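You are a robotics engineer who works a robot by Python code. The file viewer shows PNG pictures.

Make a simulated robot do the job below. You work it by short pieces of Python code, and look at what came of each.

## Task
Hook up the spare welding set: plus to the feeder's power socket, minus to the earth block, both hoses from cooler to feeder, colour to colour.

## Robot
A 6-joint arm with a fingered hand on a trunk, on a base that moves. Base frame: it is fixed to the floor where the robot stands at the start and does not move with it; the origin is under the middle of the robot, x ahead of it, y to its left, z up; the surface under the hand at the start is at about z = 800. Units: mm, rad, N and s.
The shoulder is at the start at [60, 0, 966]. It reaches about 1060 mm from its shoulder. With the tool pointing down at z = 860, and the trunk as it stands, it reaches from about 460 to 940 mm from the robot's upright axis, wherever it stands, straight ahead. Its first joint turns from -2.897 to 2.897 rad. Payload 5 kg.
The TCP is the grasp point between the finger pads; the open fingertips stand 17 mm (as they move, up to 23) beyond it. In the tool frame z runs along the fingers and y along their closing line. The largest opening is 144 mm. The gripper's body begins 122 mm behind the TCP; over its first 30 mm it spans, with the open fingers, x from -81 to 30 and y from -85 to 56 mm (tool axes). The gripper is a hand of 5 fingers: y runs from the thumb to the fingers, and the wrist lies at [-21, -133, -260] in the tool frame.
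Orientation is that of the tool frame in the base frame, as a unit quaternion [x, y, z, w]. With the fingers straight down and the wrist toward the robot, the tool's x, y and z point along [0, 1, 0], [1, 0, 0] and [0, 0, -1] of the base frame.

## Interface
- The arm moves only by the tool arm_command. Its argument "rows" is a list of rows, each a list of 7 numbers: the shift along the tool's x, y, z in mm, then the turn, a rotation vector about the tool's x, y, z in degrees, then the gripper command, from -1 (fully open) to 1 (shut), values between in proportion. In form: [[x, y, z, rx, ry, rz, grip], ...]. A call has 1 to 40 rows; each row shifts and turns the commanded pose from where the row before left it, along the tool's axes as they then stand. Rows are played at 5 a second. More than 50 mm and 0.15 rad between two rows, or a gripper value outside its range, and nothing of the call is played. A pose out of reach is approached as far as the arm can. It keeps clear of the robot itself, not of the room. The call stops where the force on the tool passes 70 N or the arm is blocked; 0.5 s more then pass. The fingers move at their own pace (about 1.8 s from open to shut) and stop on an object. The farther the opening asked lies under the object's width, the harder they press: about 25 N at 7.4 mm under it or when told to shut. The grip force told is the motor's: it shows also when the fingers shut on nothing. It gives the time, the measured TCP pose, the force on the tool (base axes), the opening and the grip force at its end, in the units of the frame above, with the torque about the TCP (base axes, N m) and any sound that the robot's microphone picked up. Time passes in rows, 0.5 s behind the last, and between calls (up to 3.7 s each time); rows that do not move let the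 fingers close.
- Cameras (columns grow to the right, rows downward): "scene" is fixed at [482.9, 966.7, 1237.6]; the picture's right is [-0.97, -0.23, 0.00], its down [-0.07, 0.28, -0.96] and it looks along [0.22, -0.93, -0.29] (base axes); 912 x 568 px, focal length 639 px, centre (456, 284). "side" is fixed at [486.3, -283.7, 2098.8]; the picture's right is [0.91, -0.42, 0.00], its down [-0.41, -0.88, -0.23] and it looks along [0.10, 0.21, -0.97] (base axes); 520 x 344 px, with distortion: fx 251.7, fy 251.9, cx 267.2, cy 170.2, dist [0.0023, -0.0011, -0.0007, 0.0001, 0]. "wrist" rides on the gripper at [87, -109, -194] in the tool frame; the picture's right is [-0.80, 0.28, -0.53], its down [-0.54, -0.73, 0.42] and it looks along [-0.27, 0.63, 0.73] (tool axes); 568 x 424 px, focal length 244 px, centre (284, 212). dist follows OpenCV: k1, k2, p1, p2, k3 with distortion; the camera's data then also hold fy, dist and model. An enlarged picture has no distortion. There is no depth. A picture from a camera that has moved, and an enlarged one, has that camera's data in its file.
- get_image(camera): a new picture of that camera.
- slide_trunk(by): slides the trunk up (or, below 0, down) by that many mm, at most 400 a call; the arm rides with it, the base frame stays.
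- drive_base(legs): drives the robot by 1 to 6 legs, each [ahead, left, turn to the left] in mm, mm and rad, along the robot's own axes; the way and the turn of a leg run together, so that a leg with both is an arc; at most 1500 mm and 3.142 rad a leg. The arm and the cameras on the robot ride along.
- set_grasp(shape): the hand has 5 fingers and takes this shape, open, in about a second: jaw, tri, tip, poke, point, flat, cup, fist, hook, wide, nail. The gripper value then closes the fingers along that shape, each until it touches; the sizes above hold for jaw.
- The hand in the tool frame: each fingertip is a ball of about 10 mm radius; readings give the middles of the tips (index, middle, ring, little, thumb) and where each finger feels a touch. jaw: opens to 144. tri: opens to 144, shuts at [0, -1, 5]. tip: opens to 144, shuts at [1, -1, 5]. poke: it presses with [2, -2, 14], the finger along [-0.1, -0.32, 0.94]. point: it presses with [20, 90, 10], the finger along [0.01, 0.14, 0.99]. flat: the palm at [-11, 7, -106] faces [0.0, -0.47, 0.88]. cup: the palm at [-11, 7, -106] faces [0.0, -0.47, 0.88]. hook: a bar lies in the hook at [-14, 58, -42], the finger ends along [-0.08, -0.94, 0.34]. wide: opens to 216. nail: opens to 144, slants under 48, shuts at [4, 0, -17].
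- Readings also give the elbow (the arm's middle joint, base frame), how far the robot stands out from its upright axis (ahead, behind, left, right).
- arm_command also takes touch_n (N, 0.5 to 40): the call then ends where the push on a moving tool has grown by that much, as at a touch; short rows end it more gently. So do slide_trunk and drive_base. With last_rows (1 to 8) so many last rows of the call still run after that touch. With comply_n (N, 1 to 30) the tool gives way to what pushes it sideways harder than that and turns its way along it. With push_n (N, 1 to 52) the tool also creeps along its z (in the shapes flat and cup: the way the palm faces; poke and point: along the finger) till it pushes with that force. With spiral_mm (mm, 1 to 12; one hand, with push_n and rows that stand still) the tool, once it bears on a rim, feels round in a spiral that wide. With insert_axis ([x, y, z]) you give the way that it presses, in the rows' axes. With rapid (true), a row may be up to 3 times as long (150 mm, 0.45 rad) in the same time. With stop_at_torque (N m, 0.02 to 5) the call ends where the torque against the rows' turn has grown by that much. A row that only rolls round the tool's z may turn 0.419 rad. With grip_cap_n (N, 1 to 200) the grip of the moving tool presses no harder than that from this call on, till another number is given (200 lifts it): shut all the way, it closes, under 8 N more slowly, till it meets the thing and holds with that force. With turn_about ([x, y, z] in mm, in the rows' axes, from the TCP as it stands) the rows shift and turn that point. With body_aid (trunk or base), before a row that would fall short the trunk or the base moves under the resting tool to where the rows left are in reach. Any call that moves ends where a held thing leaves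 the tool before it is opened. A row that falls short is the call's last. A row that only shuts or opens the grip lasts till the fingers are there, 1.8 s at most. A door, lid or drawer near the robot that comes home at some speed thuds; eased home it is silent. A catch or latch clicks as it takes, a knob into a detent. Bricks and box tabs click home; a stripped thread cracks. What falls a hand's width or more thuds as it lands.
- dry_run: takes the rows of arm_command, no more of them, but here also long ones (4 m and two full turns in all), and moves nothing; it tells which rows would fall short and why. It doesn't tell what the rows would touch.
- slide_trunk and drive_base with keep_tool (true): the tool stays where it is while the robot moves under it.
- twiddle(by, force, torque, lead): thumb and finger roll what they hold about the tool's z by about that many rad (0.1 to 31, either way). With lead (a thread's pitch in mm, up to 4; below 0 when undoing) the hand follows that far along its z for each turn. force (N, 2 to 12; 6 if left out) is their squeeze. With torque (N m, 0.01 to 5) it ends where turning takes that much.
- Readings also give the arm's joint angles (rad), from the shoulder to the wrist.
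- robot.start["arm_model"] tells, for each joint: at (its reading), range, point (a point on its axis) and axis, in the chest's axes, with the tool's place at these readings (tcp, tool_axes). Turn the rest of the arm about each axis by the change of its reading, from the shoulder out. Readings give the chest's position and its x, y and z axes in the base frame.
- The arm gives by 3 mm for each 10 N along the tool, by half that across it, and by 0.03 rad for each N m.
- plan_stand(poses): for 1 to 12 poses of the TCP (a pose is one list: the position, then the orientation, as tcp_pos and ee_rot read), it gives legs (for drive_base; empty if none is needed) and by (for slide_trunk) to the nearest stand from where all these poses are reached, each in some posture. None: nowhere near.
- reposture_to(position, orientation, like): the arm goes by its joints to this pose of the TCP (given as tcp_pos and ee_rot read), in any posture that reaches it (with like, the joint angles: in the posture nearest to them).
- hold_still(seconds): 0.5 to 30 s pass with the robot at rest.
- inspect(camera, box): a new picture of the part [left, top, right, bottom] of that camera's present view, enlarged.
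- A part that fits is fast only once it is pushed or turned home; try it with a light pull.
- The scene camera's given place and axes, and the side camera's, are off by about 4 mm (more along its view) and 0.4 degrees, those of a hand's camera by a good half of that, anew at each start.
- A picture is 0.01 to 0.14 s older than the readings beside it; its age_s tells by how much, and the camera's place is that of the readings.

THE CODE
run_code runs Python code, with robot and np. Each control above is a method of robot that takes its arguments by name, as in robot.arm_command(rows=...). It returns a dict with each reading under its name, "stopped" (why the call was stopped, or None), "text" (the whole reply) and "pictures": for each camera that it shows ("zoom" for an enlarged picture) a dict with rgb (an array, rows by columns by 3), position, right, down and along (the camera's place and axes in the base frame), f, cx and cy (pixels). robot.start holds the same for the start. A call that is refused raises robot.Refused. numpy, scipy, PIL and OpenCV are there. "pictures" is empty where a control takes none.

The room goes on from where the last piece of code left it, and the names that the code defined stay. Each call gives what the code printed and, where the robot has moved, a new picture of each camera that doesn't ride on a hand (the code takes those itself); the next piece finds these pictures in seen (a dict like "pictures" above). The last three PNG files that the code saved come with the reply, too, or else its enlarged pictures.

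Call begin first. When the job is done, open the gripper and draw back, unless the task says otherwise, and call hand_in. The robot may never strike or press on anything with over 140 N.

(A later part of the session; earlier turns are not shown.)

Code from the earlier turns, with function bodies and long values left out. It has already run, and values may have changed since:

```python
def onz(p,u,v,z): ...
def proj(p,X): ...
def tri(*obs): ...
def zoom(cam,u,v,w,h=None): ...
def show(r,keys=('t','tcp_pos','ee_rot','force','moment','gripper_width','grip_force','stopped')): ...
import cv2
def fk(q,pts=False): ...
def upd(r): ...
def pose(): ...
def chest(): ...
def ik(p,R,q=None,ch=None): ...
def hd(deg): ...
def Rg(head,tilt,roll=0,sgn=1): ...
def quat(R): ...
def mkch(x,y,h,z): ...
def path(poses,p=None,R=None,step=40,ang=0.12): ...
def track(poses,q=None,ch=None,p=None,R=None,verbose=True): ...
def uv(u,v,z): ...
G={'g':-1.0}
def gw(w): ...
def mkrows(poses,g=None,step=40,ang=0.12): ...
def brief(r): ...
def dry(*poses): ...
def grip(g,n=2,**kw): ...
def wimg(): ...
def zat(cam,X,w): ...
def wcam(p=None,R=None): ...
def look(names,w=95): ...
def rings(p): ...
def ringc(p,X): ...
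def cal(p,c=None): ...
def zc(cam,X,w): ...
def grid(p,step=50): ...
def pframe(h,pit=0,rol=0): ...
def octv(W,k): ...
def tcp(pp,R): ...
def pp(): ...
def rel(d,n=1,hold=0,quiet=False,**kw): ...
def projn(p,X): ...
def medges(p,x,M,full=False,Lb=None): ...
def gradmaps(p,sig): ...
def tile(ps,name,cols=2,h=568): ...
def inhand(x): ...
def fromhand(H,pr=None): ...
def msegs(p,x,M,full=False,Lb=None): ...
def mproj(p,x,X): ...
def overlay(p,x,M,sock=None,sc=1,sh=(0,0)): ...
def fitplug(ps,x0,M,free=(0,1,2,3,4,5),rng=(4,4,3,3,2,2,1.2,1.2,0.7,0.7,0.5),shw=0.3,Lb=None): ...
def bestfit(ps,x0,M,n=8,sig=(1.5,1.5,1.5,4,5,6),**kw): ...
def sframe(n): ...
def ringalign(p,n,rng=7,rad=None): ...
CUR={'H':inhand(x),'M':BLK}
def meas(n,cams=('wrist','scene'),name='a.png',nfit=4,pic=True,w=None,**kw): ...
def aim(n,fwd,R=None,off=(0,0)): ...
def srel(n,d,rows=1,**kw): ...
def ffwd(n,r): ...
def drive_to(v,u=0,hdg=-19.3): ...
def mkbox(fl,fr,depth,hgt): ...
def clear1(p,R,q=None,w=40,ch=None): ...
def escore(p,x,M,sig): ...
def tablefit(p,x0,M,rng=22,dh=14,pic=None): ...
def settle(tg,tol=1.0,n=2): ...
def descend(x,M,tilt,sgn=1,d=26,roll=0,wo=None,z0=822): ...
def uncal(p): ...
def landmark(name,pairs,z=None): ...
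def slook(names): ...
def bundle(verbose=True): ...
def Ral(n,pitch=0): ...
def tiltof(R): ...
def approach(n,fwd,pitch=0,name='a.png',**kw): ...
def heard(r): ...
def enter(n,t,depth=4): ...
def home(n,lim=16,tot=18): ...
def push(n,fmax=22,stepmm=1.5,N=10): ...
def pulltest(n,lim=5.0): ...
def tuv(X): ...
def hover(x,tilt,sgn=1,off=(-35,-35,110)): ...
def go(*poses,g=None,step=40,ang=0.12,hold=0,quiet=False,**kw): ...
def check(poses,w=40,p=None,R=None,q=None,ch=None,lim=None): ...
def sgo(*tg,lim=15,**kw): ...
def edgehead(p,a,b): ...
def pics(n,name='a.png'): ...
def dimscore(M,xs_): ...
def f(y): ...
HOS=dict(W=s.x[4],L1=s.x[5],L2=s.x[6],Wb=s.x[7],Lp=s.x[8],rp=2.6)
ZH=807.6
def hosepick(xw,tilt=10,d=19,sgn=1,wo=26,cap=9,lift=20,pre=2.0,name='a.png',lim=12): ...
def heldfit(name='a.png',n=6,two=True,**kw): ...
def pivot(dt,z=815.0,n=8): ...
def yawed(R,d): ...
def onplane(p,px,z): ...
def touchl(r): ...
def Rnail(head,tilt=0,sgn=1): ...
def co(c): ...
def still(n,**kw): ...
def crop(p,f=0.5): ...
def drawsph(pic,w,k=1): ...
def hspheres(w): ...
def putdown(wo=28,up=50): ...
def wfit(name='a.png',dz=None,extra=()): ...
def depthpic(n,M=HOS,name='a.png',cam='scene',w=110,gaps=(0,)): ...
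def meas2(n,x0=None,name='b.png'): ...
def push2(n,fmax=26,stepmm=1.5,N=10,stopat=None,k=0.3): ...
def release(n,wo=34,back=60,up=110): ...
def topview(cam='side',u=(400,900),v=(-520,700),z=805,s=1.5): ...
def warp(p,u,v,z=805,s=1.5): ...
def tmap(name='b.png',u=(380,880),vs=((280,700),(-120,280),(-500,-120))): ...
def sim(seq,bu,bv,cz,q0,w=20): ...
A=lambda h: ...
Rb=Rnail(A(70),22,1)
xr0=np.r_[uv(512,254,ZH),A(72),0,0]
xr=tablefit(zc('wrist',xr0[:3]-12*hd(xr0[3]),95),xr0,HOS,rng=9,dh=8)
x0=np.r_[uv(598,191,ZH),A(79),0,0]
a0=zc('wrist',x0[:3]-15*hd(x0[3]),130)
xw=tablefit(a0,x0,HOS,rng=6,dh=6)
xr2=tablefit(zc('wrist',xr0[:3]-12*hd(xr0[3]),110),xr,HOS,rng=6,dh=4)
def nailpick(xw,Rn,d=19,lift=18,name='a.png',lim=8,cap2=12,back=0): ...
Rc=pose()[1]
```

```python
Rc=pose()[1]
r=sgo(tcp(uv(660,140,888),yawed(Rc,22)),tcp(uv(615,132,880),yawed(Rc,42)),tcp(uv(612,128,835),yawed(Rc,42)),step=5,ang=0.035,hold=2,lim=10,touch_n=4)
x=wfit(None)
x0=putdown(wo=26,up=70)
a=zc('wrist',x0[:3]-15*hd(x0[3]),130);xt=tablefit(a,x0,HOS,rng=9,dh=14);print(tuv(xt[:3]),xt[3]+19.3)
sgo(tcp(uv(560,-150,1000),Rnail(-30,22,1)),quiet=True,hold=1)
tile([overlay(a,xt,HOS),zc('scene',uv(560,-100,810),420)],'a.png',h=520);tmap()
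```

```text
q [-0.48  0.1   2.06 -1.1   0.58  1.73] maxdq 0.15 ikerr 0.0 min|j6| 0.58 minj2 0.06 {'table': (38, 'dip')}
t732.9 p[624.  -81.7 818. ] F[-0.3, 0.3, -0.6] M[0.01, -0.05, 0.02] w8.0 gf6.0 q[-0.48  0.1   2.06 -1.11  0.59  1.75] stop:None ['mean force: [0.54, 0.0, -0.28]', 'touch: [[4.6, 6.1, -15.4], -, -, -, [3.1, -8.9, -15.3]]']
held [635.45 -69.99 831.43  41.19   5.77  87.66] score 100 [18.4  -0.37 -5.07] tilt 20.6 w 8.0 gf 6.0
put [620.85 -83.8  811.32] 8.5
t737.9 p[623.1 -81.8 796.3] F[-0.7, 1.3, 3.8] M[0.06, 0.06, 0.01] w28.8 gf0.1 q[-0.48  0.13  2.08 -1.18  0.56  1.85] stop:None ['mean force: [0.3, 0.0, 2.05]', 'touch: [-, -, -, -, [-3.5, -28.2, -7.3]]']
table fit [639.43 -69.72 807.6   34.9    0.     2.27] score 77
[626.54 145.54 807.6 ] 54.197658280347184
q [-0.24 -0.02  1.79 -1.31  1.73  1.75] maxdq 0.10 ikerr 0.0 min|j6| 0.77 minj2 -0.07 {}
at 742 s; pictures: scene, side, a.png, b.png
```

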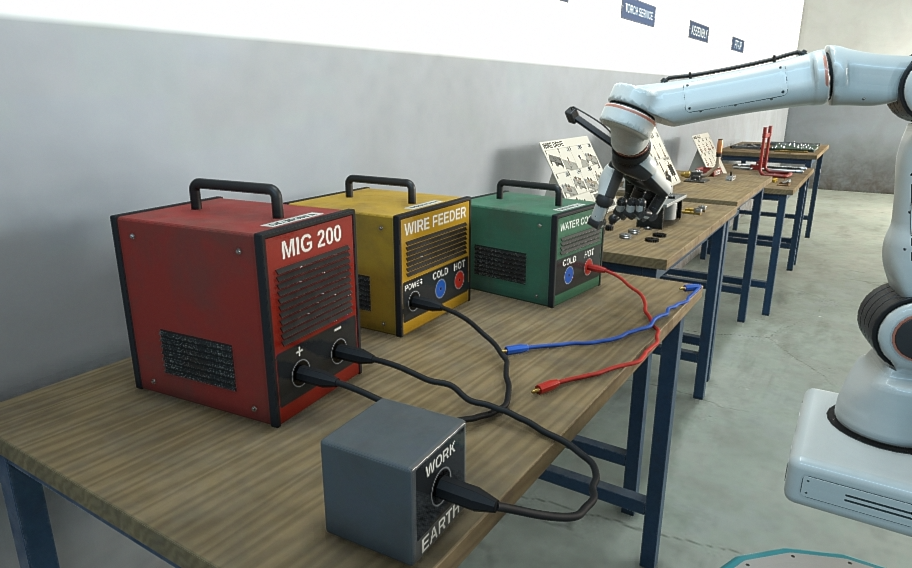

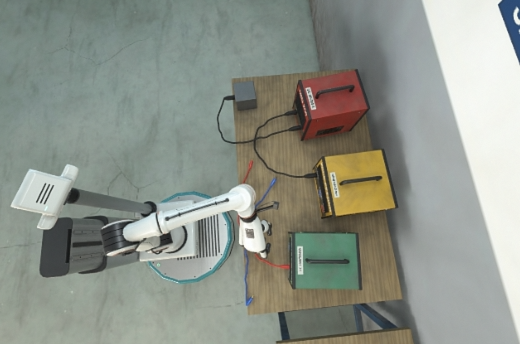

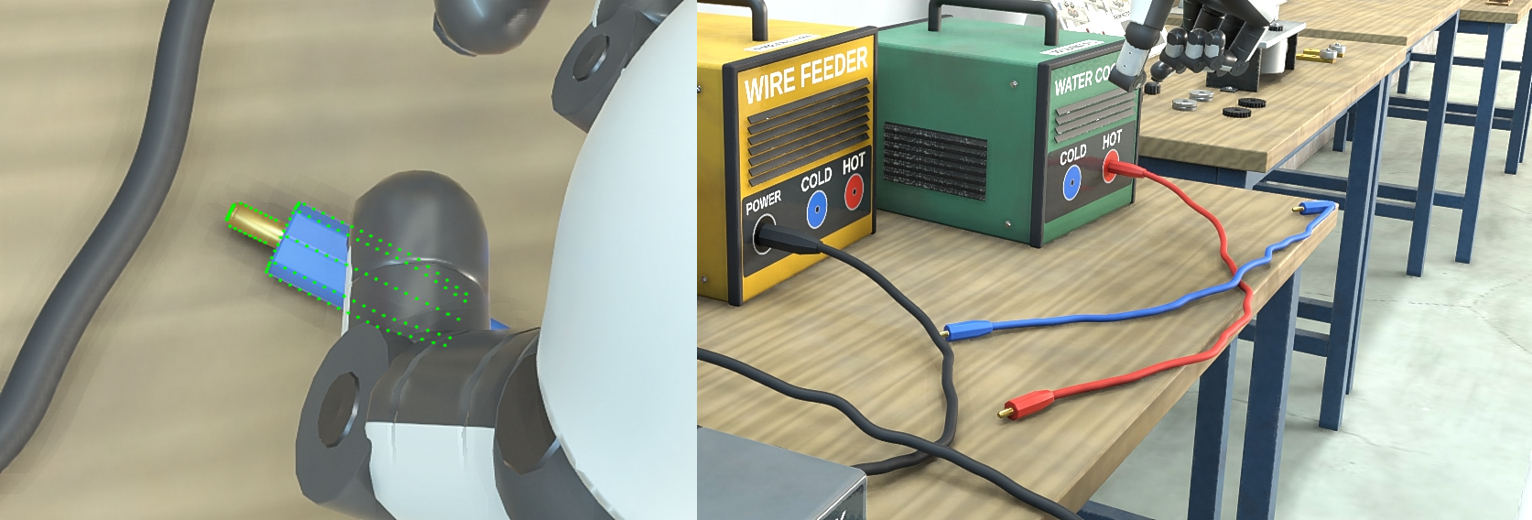

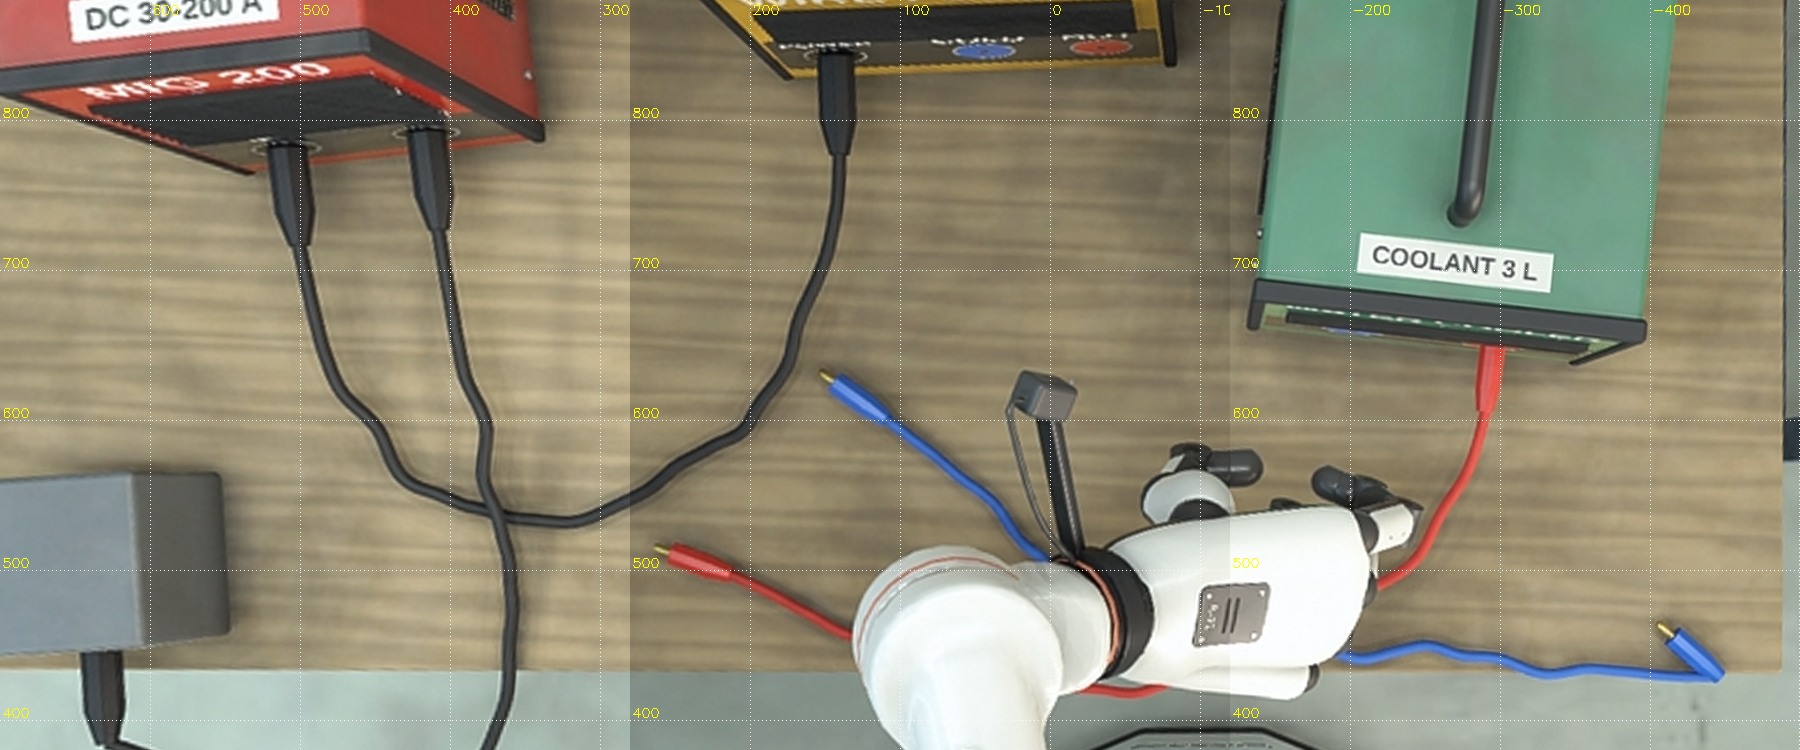

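```python
grip(gw(17),2)
Rh=Rnail(A(-90),0,-1);Rc=pose()[1]
seq=[tcp(uv(520,-220,990),Rnail(10,10,1)),tcp(uv(470,-250,950),Rh),tcp(uv(449,-255,880),Rh),tcp(uv(449,-255,836),Rh)]
check(seq+[tcp(uv(449,-255,811),Rh),tcp(uv(470,-300,830),Rh),tcp(uv(500,-335,835),yawed(Rh,20)),tcp(uv(545,-380,835),yawed(Rh,35))],17)
sgo(*seq,hold=2,quiet=True)
def wmap(C,du=70,dv=110,z=804,s=4,w=220):
    a0=zc('wrist',uv(C[0],C[1],z),w);u=(int(C[0]-du),int(C[0]+du));v=(int(C[1]-dv),int(C[1]+dv))
    im=warp(a0,u,v,z,s);P=tuv(pp());cv2.drawMarker(im,(int((v[1]-P[1])*s),int((u[1]-P[0])*s)),(0,255,0),cv2.MARKER_CROSS,20,1);print('pinch',P,'map u',u,'v',v)
    return im
tile([wmap((449,-255)),zc('scene',uv(450,-320,820),140)],'a.png',h=560)
```

```text
t743.5 p[ 482.4 -330.7  983.2] F[0.5, -0.3, 0.3] M[0.01, 0.03, -0.01] w17.8 gf0.1 q[-0.23 -0.02  1.78 -1.3   1.72  1.74] stop:None ['mean force: [-0.19, 0.14, 0.07]']
q [ 0.78  0.37  1.65  0.39  1.32 -2.1 ] maxdq 0.30 ikerr 0.0 min|j6| 0.61 minj2 -0.39 {'cool': (32, 'mcp'), 'table': (25, 'dip')}
q [ 0.62 -0.27  2.37  0.56  0.67 -1.32] maxdq 0.30 ikerr 0.0 min|j6| 0.67 minj2 -0.39 {'table': (50, 'dip')}
pinch [ 448.93 -254.66  836.16] map u (379, 519) v (-365, -145)
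at 749 s; pictures: scene, side, a.png
```

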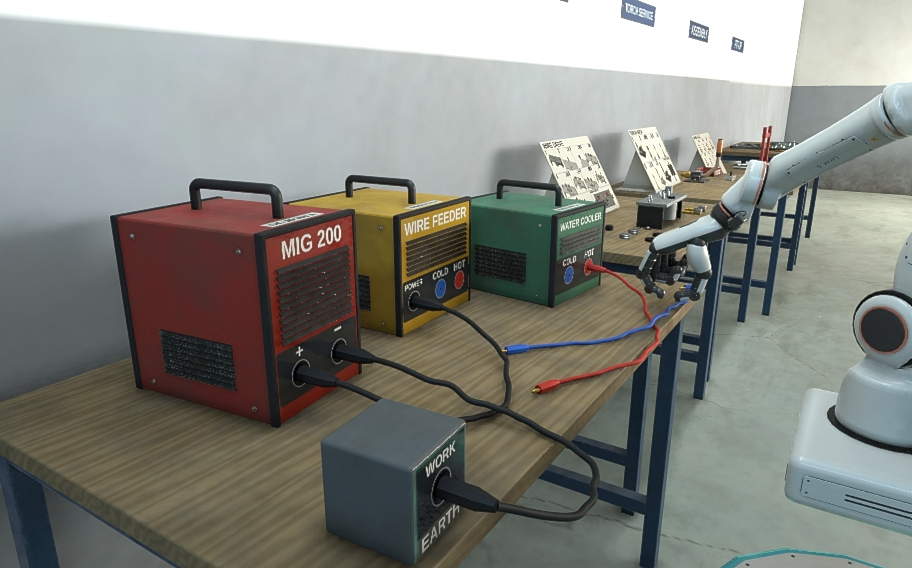

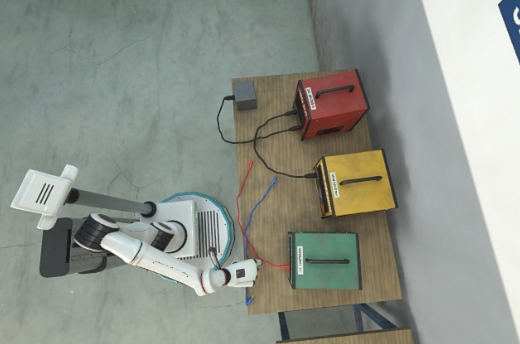

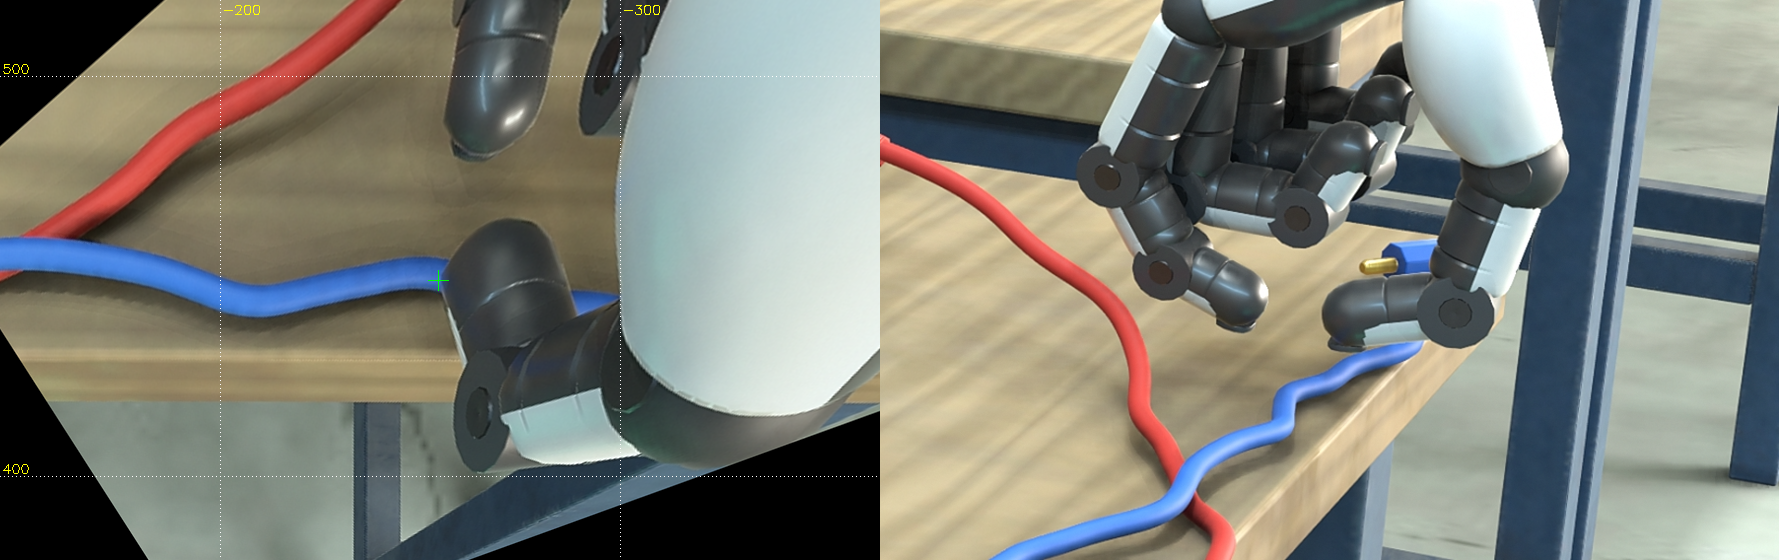

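```python
rel(uv(2.5,0,-17),n=3,quiet=True)
r=still(8,push_n=3)
G['g']=1.0;r=still(8,push_n=3,grip_cap_n=5)
r=rel([0,0,12],n=3,hold=1,quiet=True)
b1=zc('scene',uv(450,-320,820),140)
Rc=pose()[1]
r=sgo(tcp(uv(478,-285,828),yawed(Rc,5)),step=3,hold=2,lim=8,touch_n=4)
tile([b1,zc('scene',uv(450,-320,820),140)],'a.png',h=540);tmap()
```

```text
t751.5 p[ 341.7 -393.6  794.1] F[-1.7, 1.0, 3.4] M[0.04, 0.04, -0.02] w17.6 gf0.1 q[ 0.61 -0.23  2.4   0.67  0.6  -1.4 ] stop:None ['mean force: [-0.09, 0.02, 0.74]', 'touch: [[8.7, 12.7, -6.0], -, -, -, [3.0, -19.6, -6.9]]']
   [ 341.45 -389.8   810.55] [4.5, 19.4, -15.3] [2.9, -20.0, -18.8] ['touch: [[8.7, 12.7, -6.0], -, -, -, [3.0, -19.6, -6.9]]']
t753.6 p[ 341.8 -393.2  794.5] F[1.3, 1.0, 1.9] M[0.03, 0.02, -0.04] w0.3 gf5.2 q[ 0.61 -0.23  2.4   0.66  0.6  -1.4 ] stop:None ['mean force: [0.68, 0.05, 3.32]', 'touch: [[10.3, 3.5, -4.7], -, -, -, -]']
   [ 341.55 -389.4   810.95] [4.8, 9.9, -14.8] [3.1, -12.9, -17.0] ['touch: [[10.3, 3.5, -4.7], -, -, -, -]']
q [ 0.66 -0.11  2.25  0.63  0.73 -1.53] maxdq 0.10 ikerr 0.0 min|j6| 0.68 minj2 -0.18 {'table': (39, 'dip')}
t758.1 p[ 356.5 -431.8  811.5] F[-0.1, 0.8, 0.6] M[-0.01, 0.03, -0.01] w0.0 gf4.6 q[ 0.66 -0.11  2.25  0.63  0.73 -1.52] stop:None ['mean force: [0.01, 0.03, -0.34]']
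at 758 s; pictures: scene, side, a.png, b.png
```

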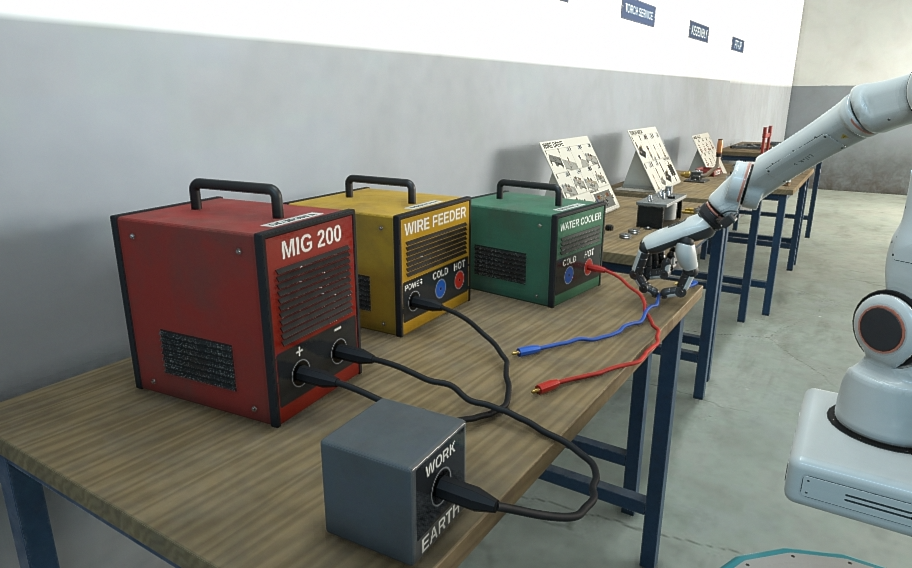

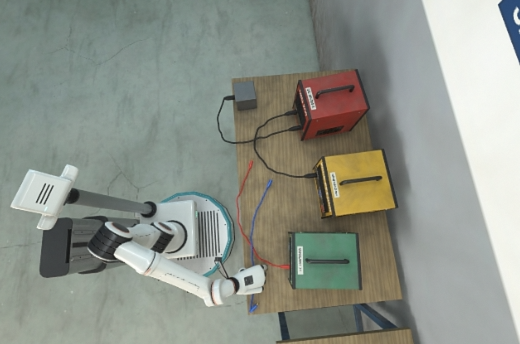

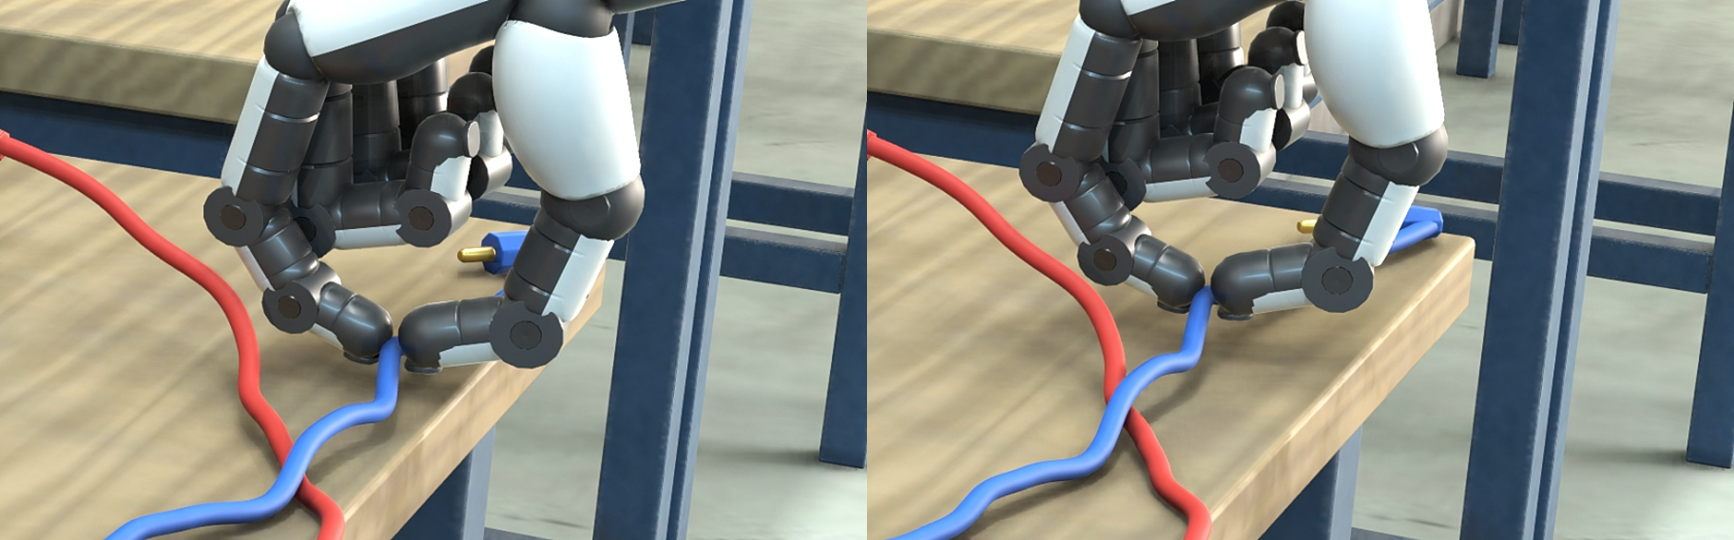

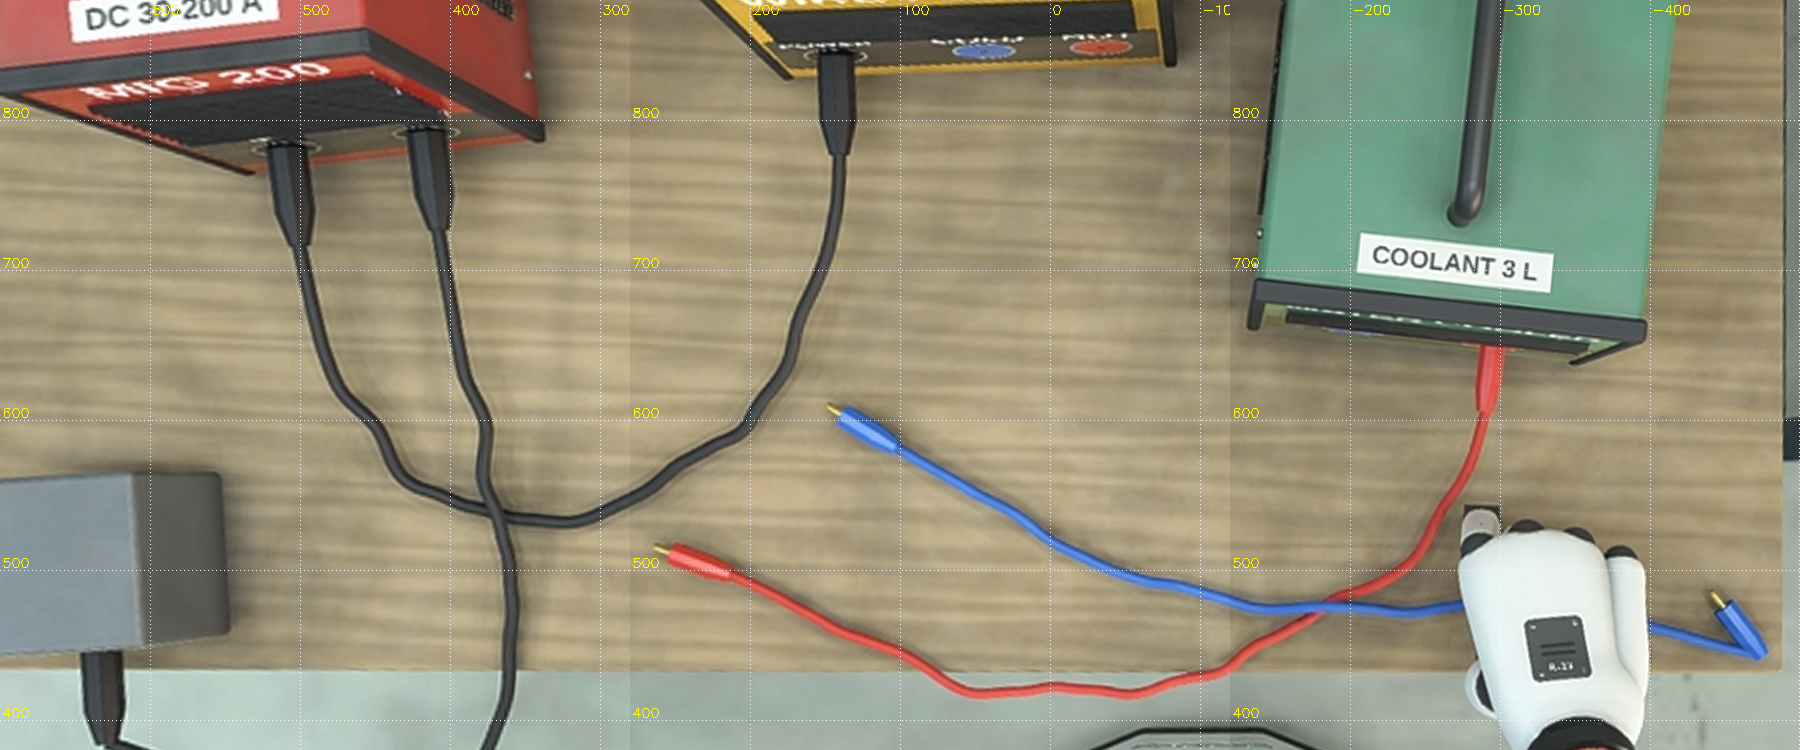

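```python
Rc=pose()[1]
r=sgo(tcp(uv(485,-272,852),yawed(Rc,8)),tcp(uv(522,-262,858),yawed(Rc,32)),step=3,ang=0.03,hold=2,lim=8,touch_n=4)
tile([zc('scene',uv(520,-320,820),170),zc('wrist',uv(540,-380,805),300)],'a.png',h=540);tmap()
```

```text
q [ 0.63  0.11  1.93  0.45  1.21 -1.99] maxdq 0.15 ikerr 0.0 min|j6| 0.88 minj2 -0.11 {'cool': (34, 'mcp')}
t763.5 p[ 410.3 -422.3  839.7] F[0.5, 0.1, -0.4] M[0.04, 0.01, -0.03] w0.0 gf5.1 q[ 0.63  0.11  1.92  0.45  1.21 -1.99] stop:None ['mean force: [0.25, -0.29, -0.68]']
at 764 s; pictures: scene, side, a.png, b.png
```

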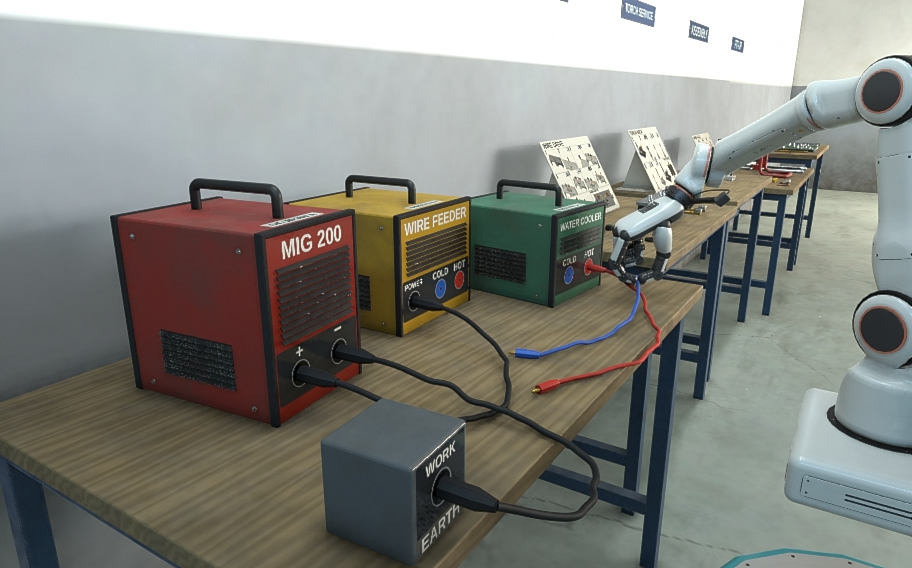

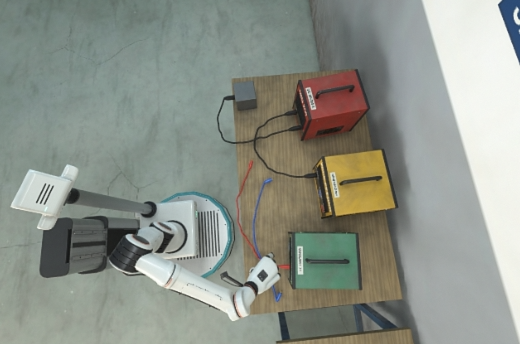

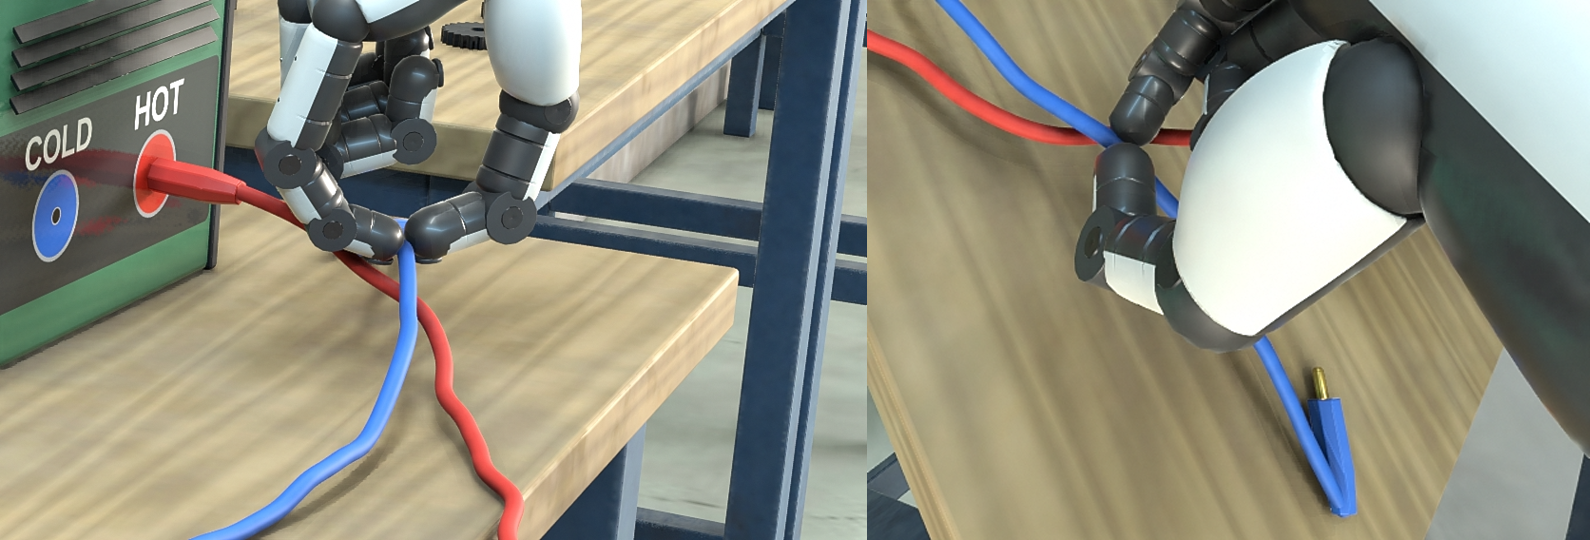

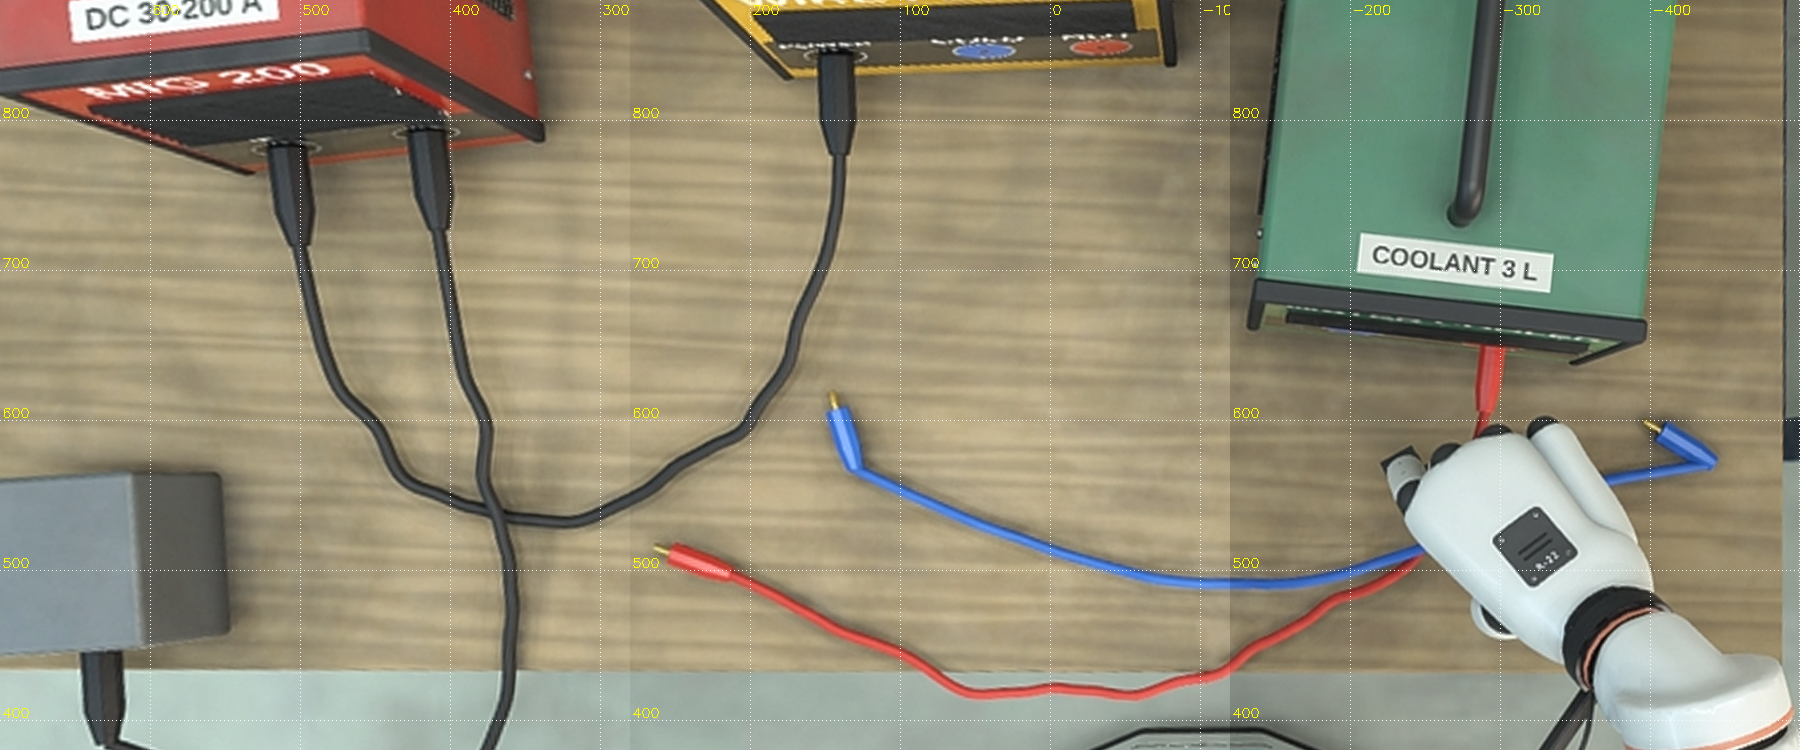

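```python
Rc=pose()[1]
r=sgo(tcp(uv(520,-262,845),Rc),step=2,hold=1,lim=8,touch_n=2.5)
grip(gw(26),3);rel([0,0,70],n=5,hold=1,quiet=True)
Rb=Rnail(A(18),21,1)
sgo(tcp(uv(540,-200,990),Rnail(40,8,1)),tcp(uv(560,60,960),Rb),hold=1,quiet=True)
tmap()
x0=np.r_[uv(608,141,ZH),A(17),0,0]
a0=zc('wrist',x0[:3]-15*hd(x0[3]),150)
tile([overlay(a0,x0,HOS),zc('scene',uv(560,-100,810),420)],'a.png',h=520)
```

```text
q [ 0.63  0.12  1.95  0.47  1.19 -2.01] maxdq 0.03 ikerr 0.0 min|j6| 1.19 minj2 0.12 {'cool': (36, 'mcp'), 'table': (59, 'dip')}
t765.3 p[ 405.  -422.6  830.2] F[0.2, 0.0, 0.8] M[0.02, -0.01, 0.0] w0.0 gf5.2 q[ 0.63  0.12  1.94  0.47  1.19 -2.01] stop:None []
t766.6 p[ 405.  -422.4  830.3] F[0.1, 0.0, -0.6] M[-0.02, 0.0, -0.04] w27.6 gf0.0 q[ 0.63  0.12  1.94  0.47  1.19 -2.01] stop:None ['mean force: [0.23, -0.02, -0.01]']
q [-0.61  0.01  1.85 -1.25  1.54  1.79] maxdq 0.34 ikerr 0.0 min|j6| 0.80 minj2 -0.31 {'cool': (47, 'pip')}
at 773 s; pictures: scene, side, b.png, a.png
```

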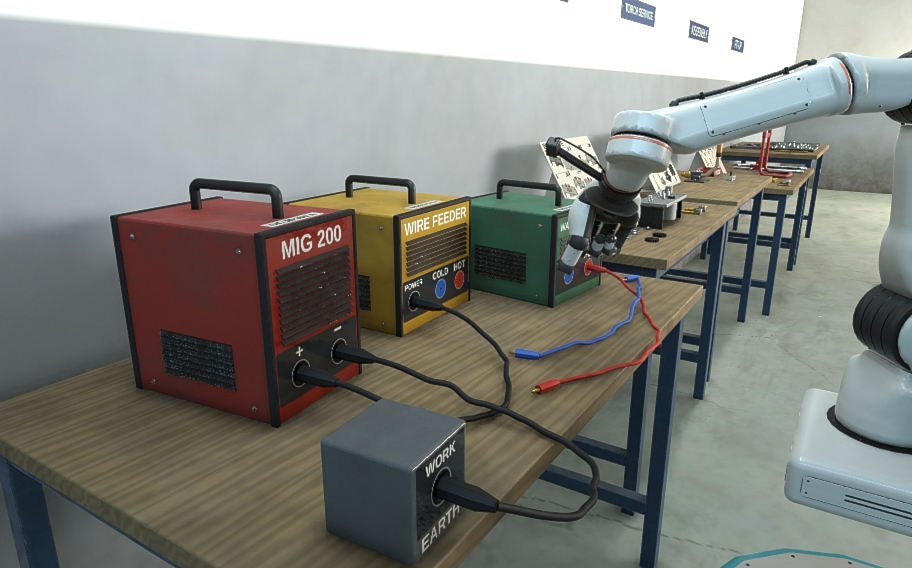

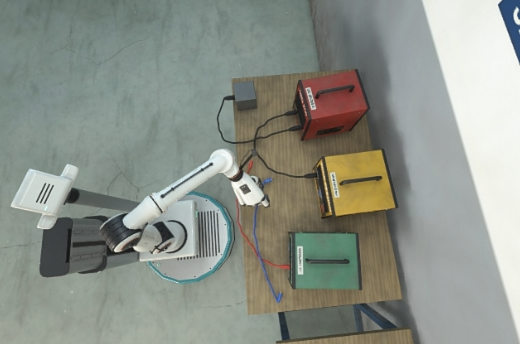

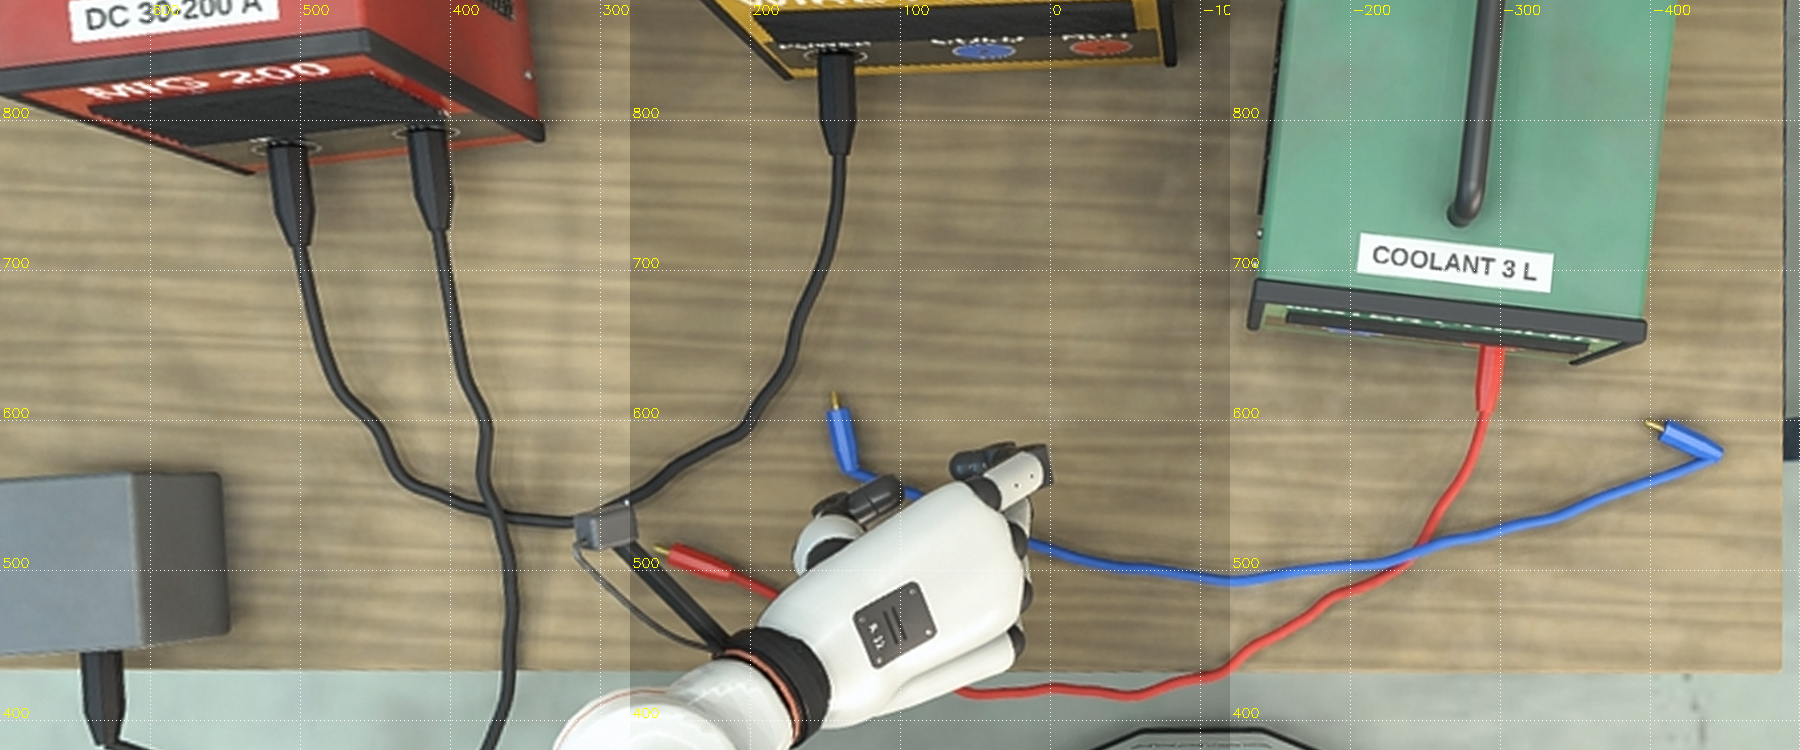

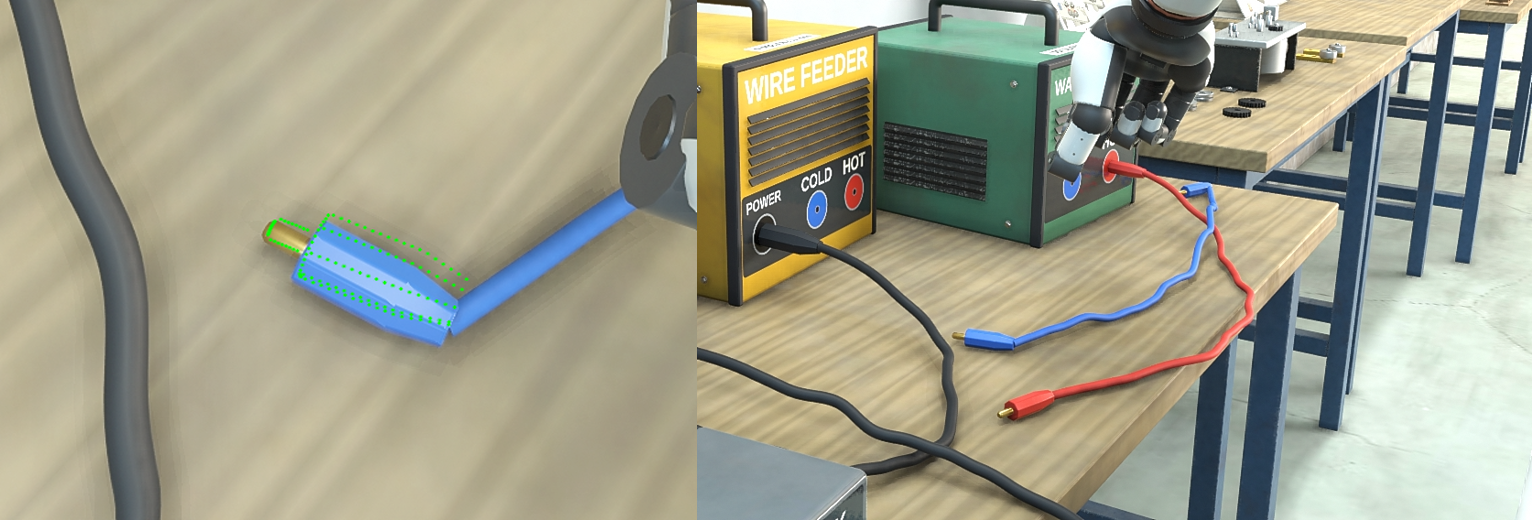

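```python
xw=tablefit(a0,x0,HOS,rng=6,dh=8);print(tuv(xw[:3]),xw[3]+19.3)
Rb=Rnail(xw[3]+6,21,1);gp=xw[:3]-19*hd(xw[3])
grip(gw(25),2)
sgo(tcp([*gp[:2],860],Rb),hold=1,quiet=True)
nailpick(xw,Rb,d=19)
```

```text
table fit [621.73 -66.29 807.6   -7.42   0.    -2.63] score 107
[608.7  142.93 807.6 ] 11.875659666156544
t773.4 p[ 549.2 -130.1  944.9] F[0.8, -0.2, 0.6] M[-0.02, 0.01, 0.0] w24.5 gf0.1 q[-0.61  0.    1.84 -1.25  1.54  1.78] stop:None ['mean force: [-0.26, -0.26, -0.32]']
q [-0.7   0.29  1.76 -1.24  1.45  2.03] maxdq 0.06 ikerr 0.0 min|j6| 1.45 minj2 0.06 {}
q [-0.7   0.34  1.81 -1.24  1.36  2.15] maxdq 0.04 ikerr 0.0 min|j6| 1.36 minj2 0.31 {'table': (14, 'dip')}
table fit [620.58 -66.17 807.6   -7.16   0.     1.43] score 88
corr [ -0.86  -0.33 -16.41]
t779.6 p[604.5 -65.7 795.3] F[-1.1, 0.1, 3.7] M[0.11, -0.03, -0.01] w25.0 gf0.2 q[-0.7   0.34  1.82 -1.24  1.36  2.15] stop:None ['mean force: [-0.16, 0.06, 1.41]', 'touch: [-, -, -, -, [-3.3, -27.1, -8.0]]']
   [601.92 -64.18 811.92] [3.6, 22.9, -14.7] [2.6, -23.9, -17.6] ['touch: [-, -, -, -, [-3.3, -27.1, -8.0]]']
t782.2 p[604.4 -65.6 794.8] F[0.1, 1.0, 3.0] M[0.06, 0.02, -0.01] w9.5 gf4.7 q[-0.7   0.34  1.82 -1.24  1.36  2.15] stop:None ['mean force: [0.21, 0.15, 2.58]', 'touch: [[3.8, 5.5, -14.8], -, -, -, [0.6, -12.0, -13.8]]']
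   [601.78 -64.08 811.41] [3.8, 12.5, -16.4] [3.2, -17.8, -18.3] ['touch: [[3.8, 5.5, -14.8], -, -, -, [0.6, -12.0, -13.8]]']
t783.4 p[602.7 -65.2 811.1] F[-0.1, 0.8, -0.1] M[-0.06, -0.03, 0.03] w8.6 gf2.9 q[-0.7   0.32  1.8  -1.24  1.4   2.11] stop:None ['mean force: [0.26, -0.31, 0.02]', 'touch: [[4.3, 5.5, -14.5], -, -, -, [2.0, -8.8, -14.5]]']
['touch: [[4.3, 5.5, -14.5], -, -, -, [2.0, -8.8, -14.5]]']
t784.6 p[602.7 -65.2 811.1] F[-0.3, 0.2, -0.2] M[0.02, 0.01, -0.02] w8.7 gf5.1 q[-0.7   0.32  1.8  -1.24  1.4   2.11] stop:None ['mean force: [0.04, 0.09, -0.22]', 'touch: [[3.5, 5.5, -15.1], -, -, -, [2.7, -8.6, -15.4]]']
   [600.08 -63.68 827.71] [4.6, 13.1, -16.1] [3.2, -18.2, -17.7] ['touch: [[3.5, 5.5, -15.1], -, -, -, [2.7, -8.6, -15.4]]']
held [621.5  -63.46 824.71  -2.08   0.61  41.82] 91.34060166881234 [21.4   0.99 -3.  ]
at 785 s; pictures: scene, side, a.png
```

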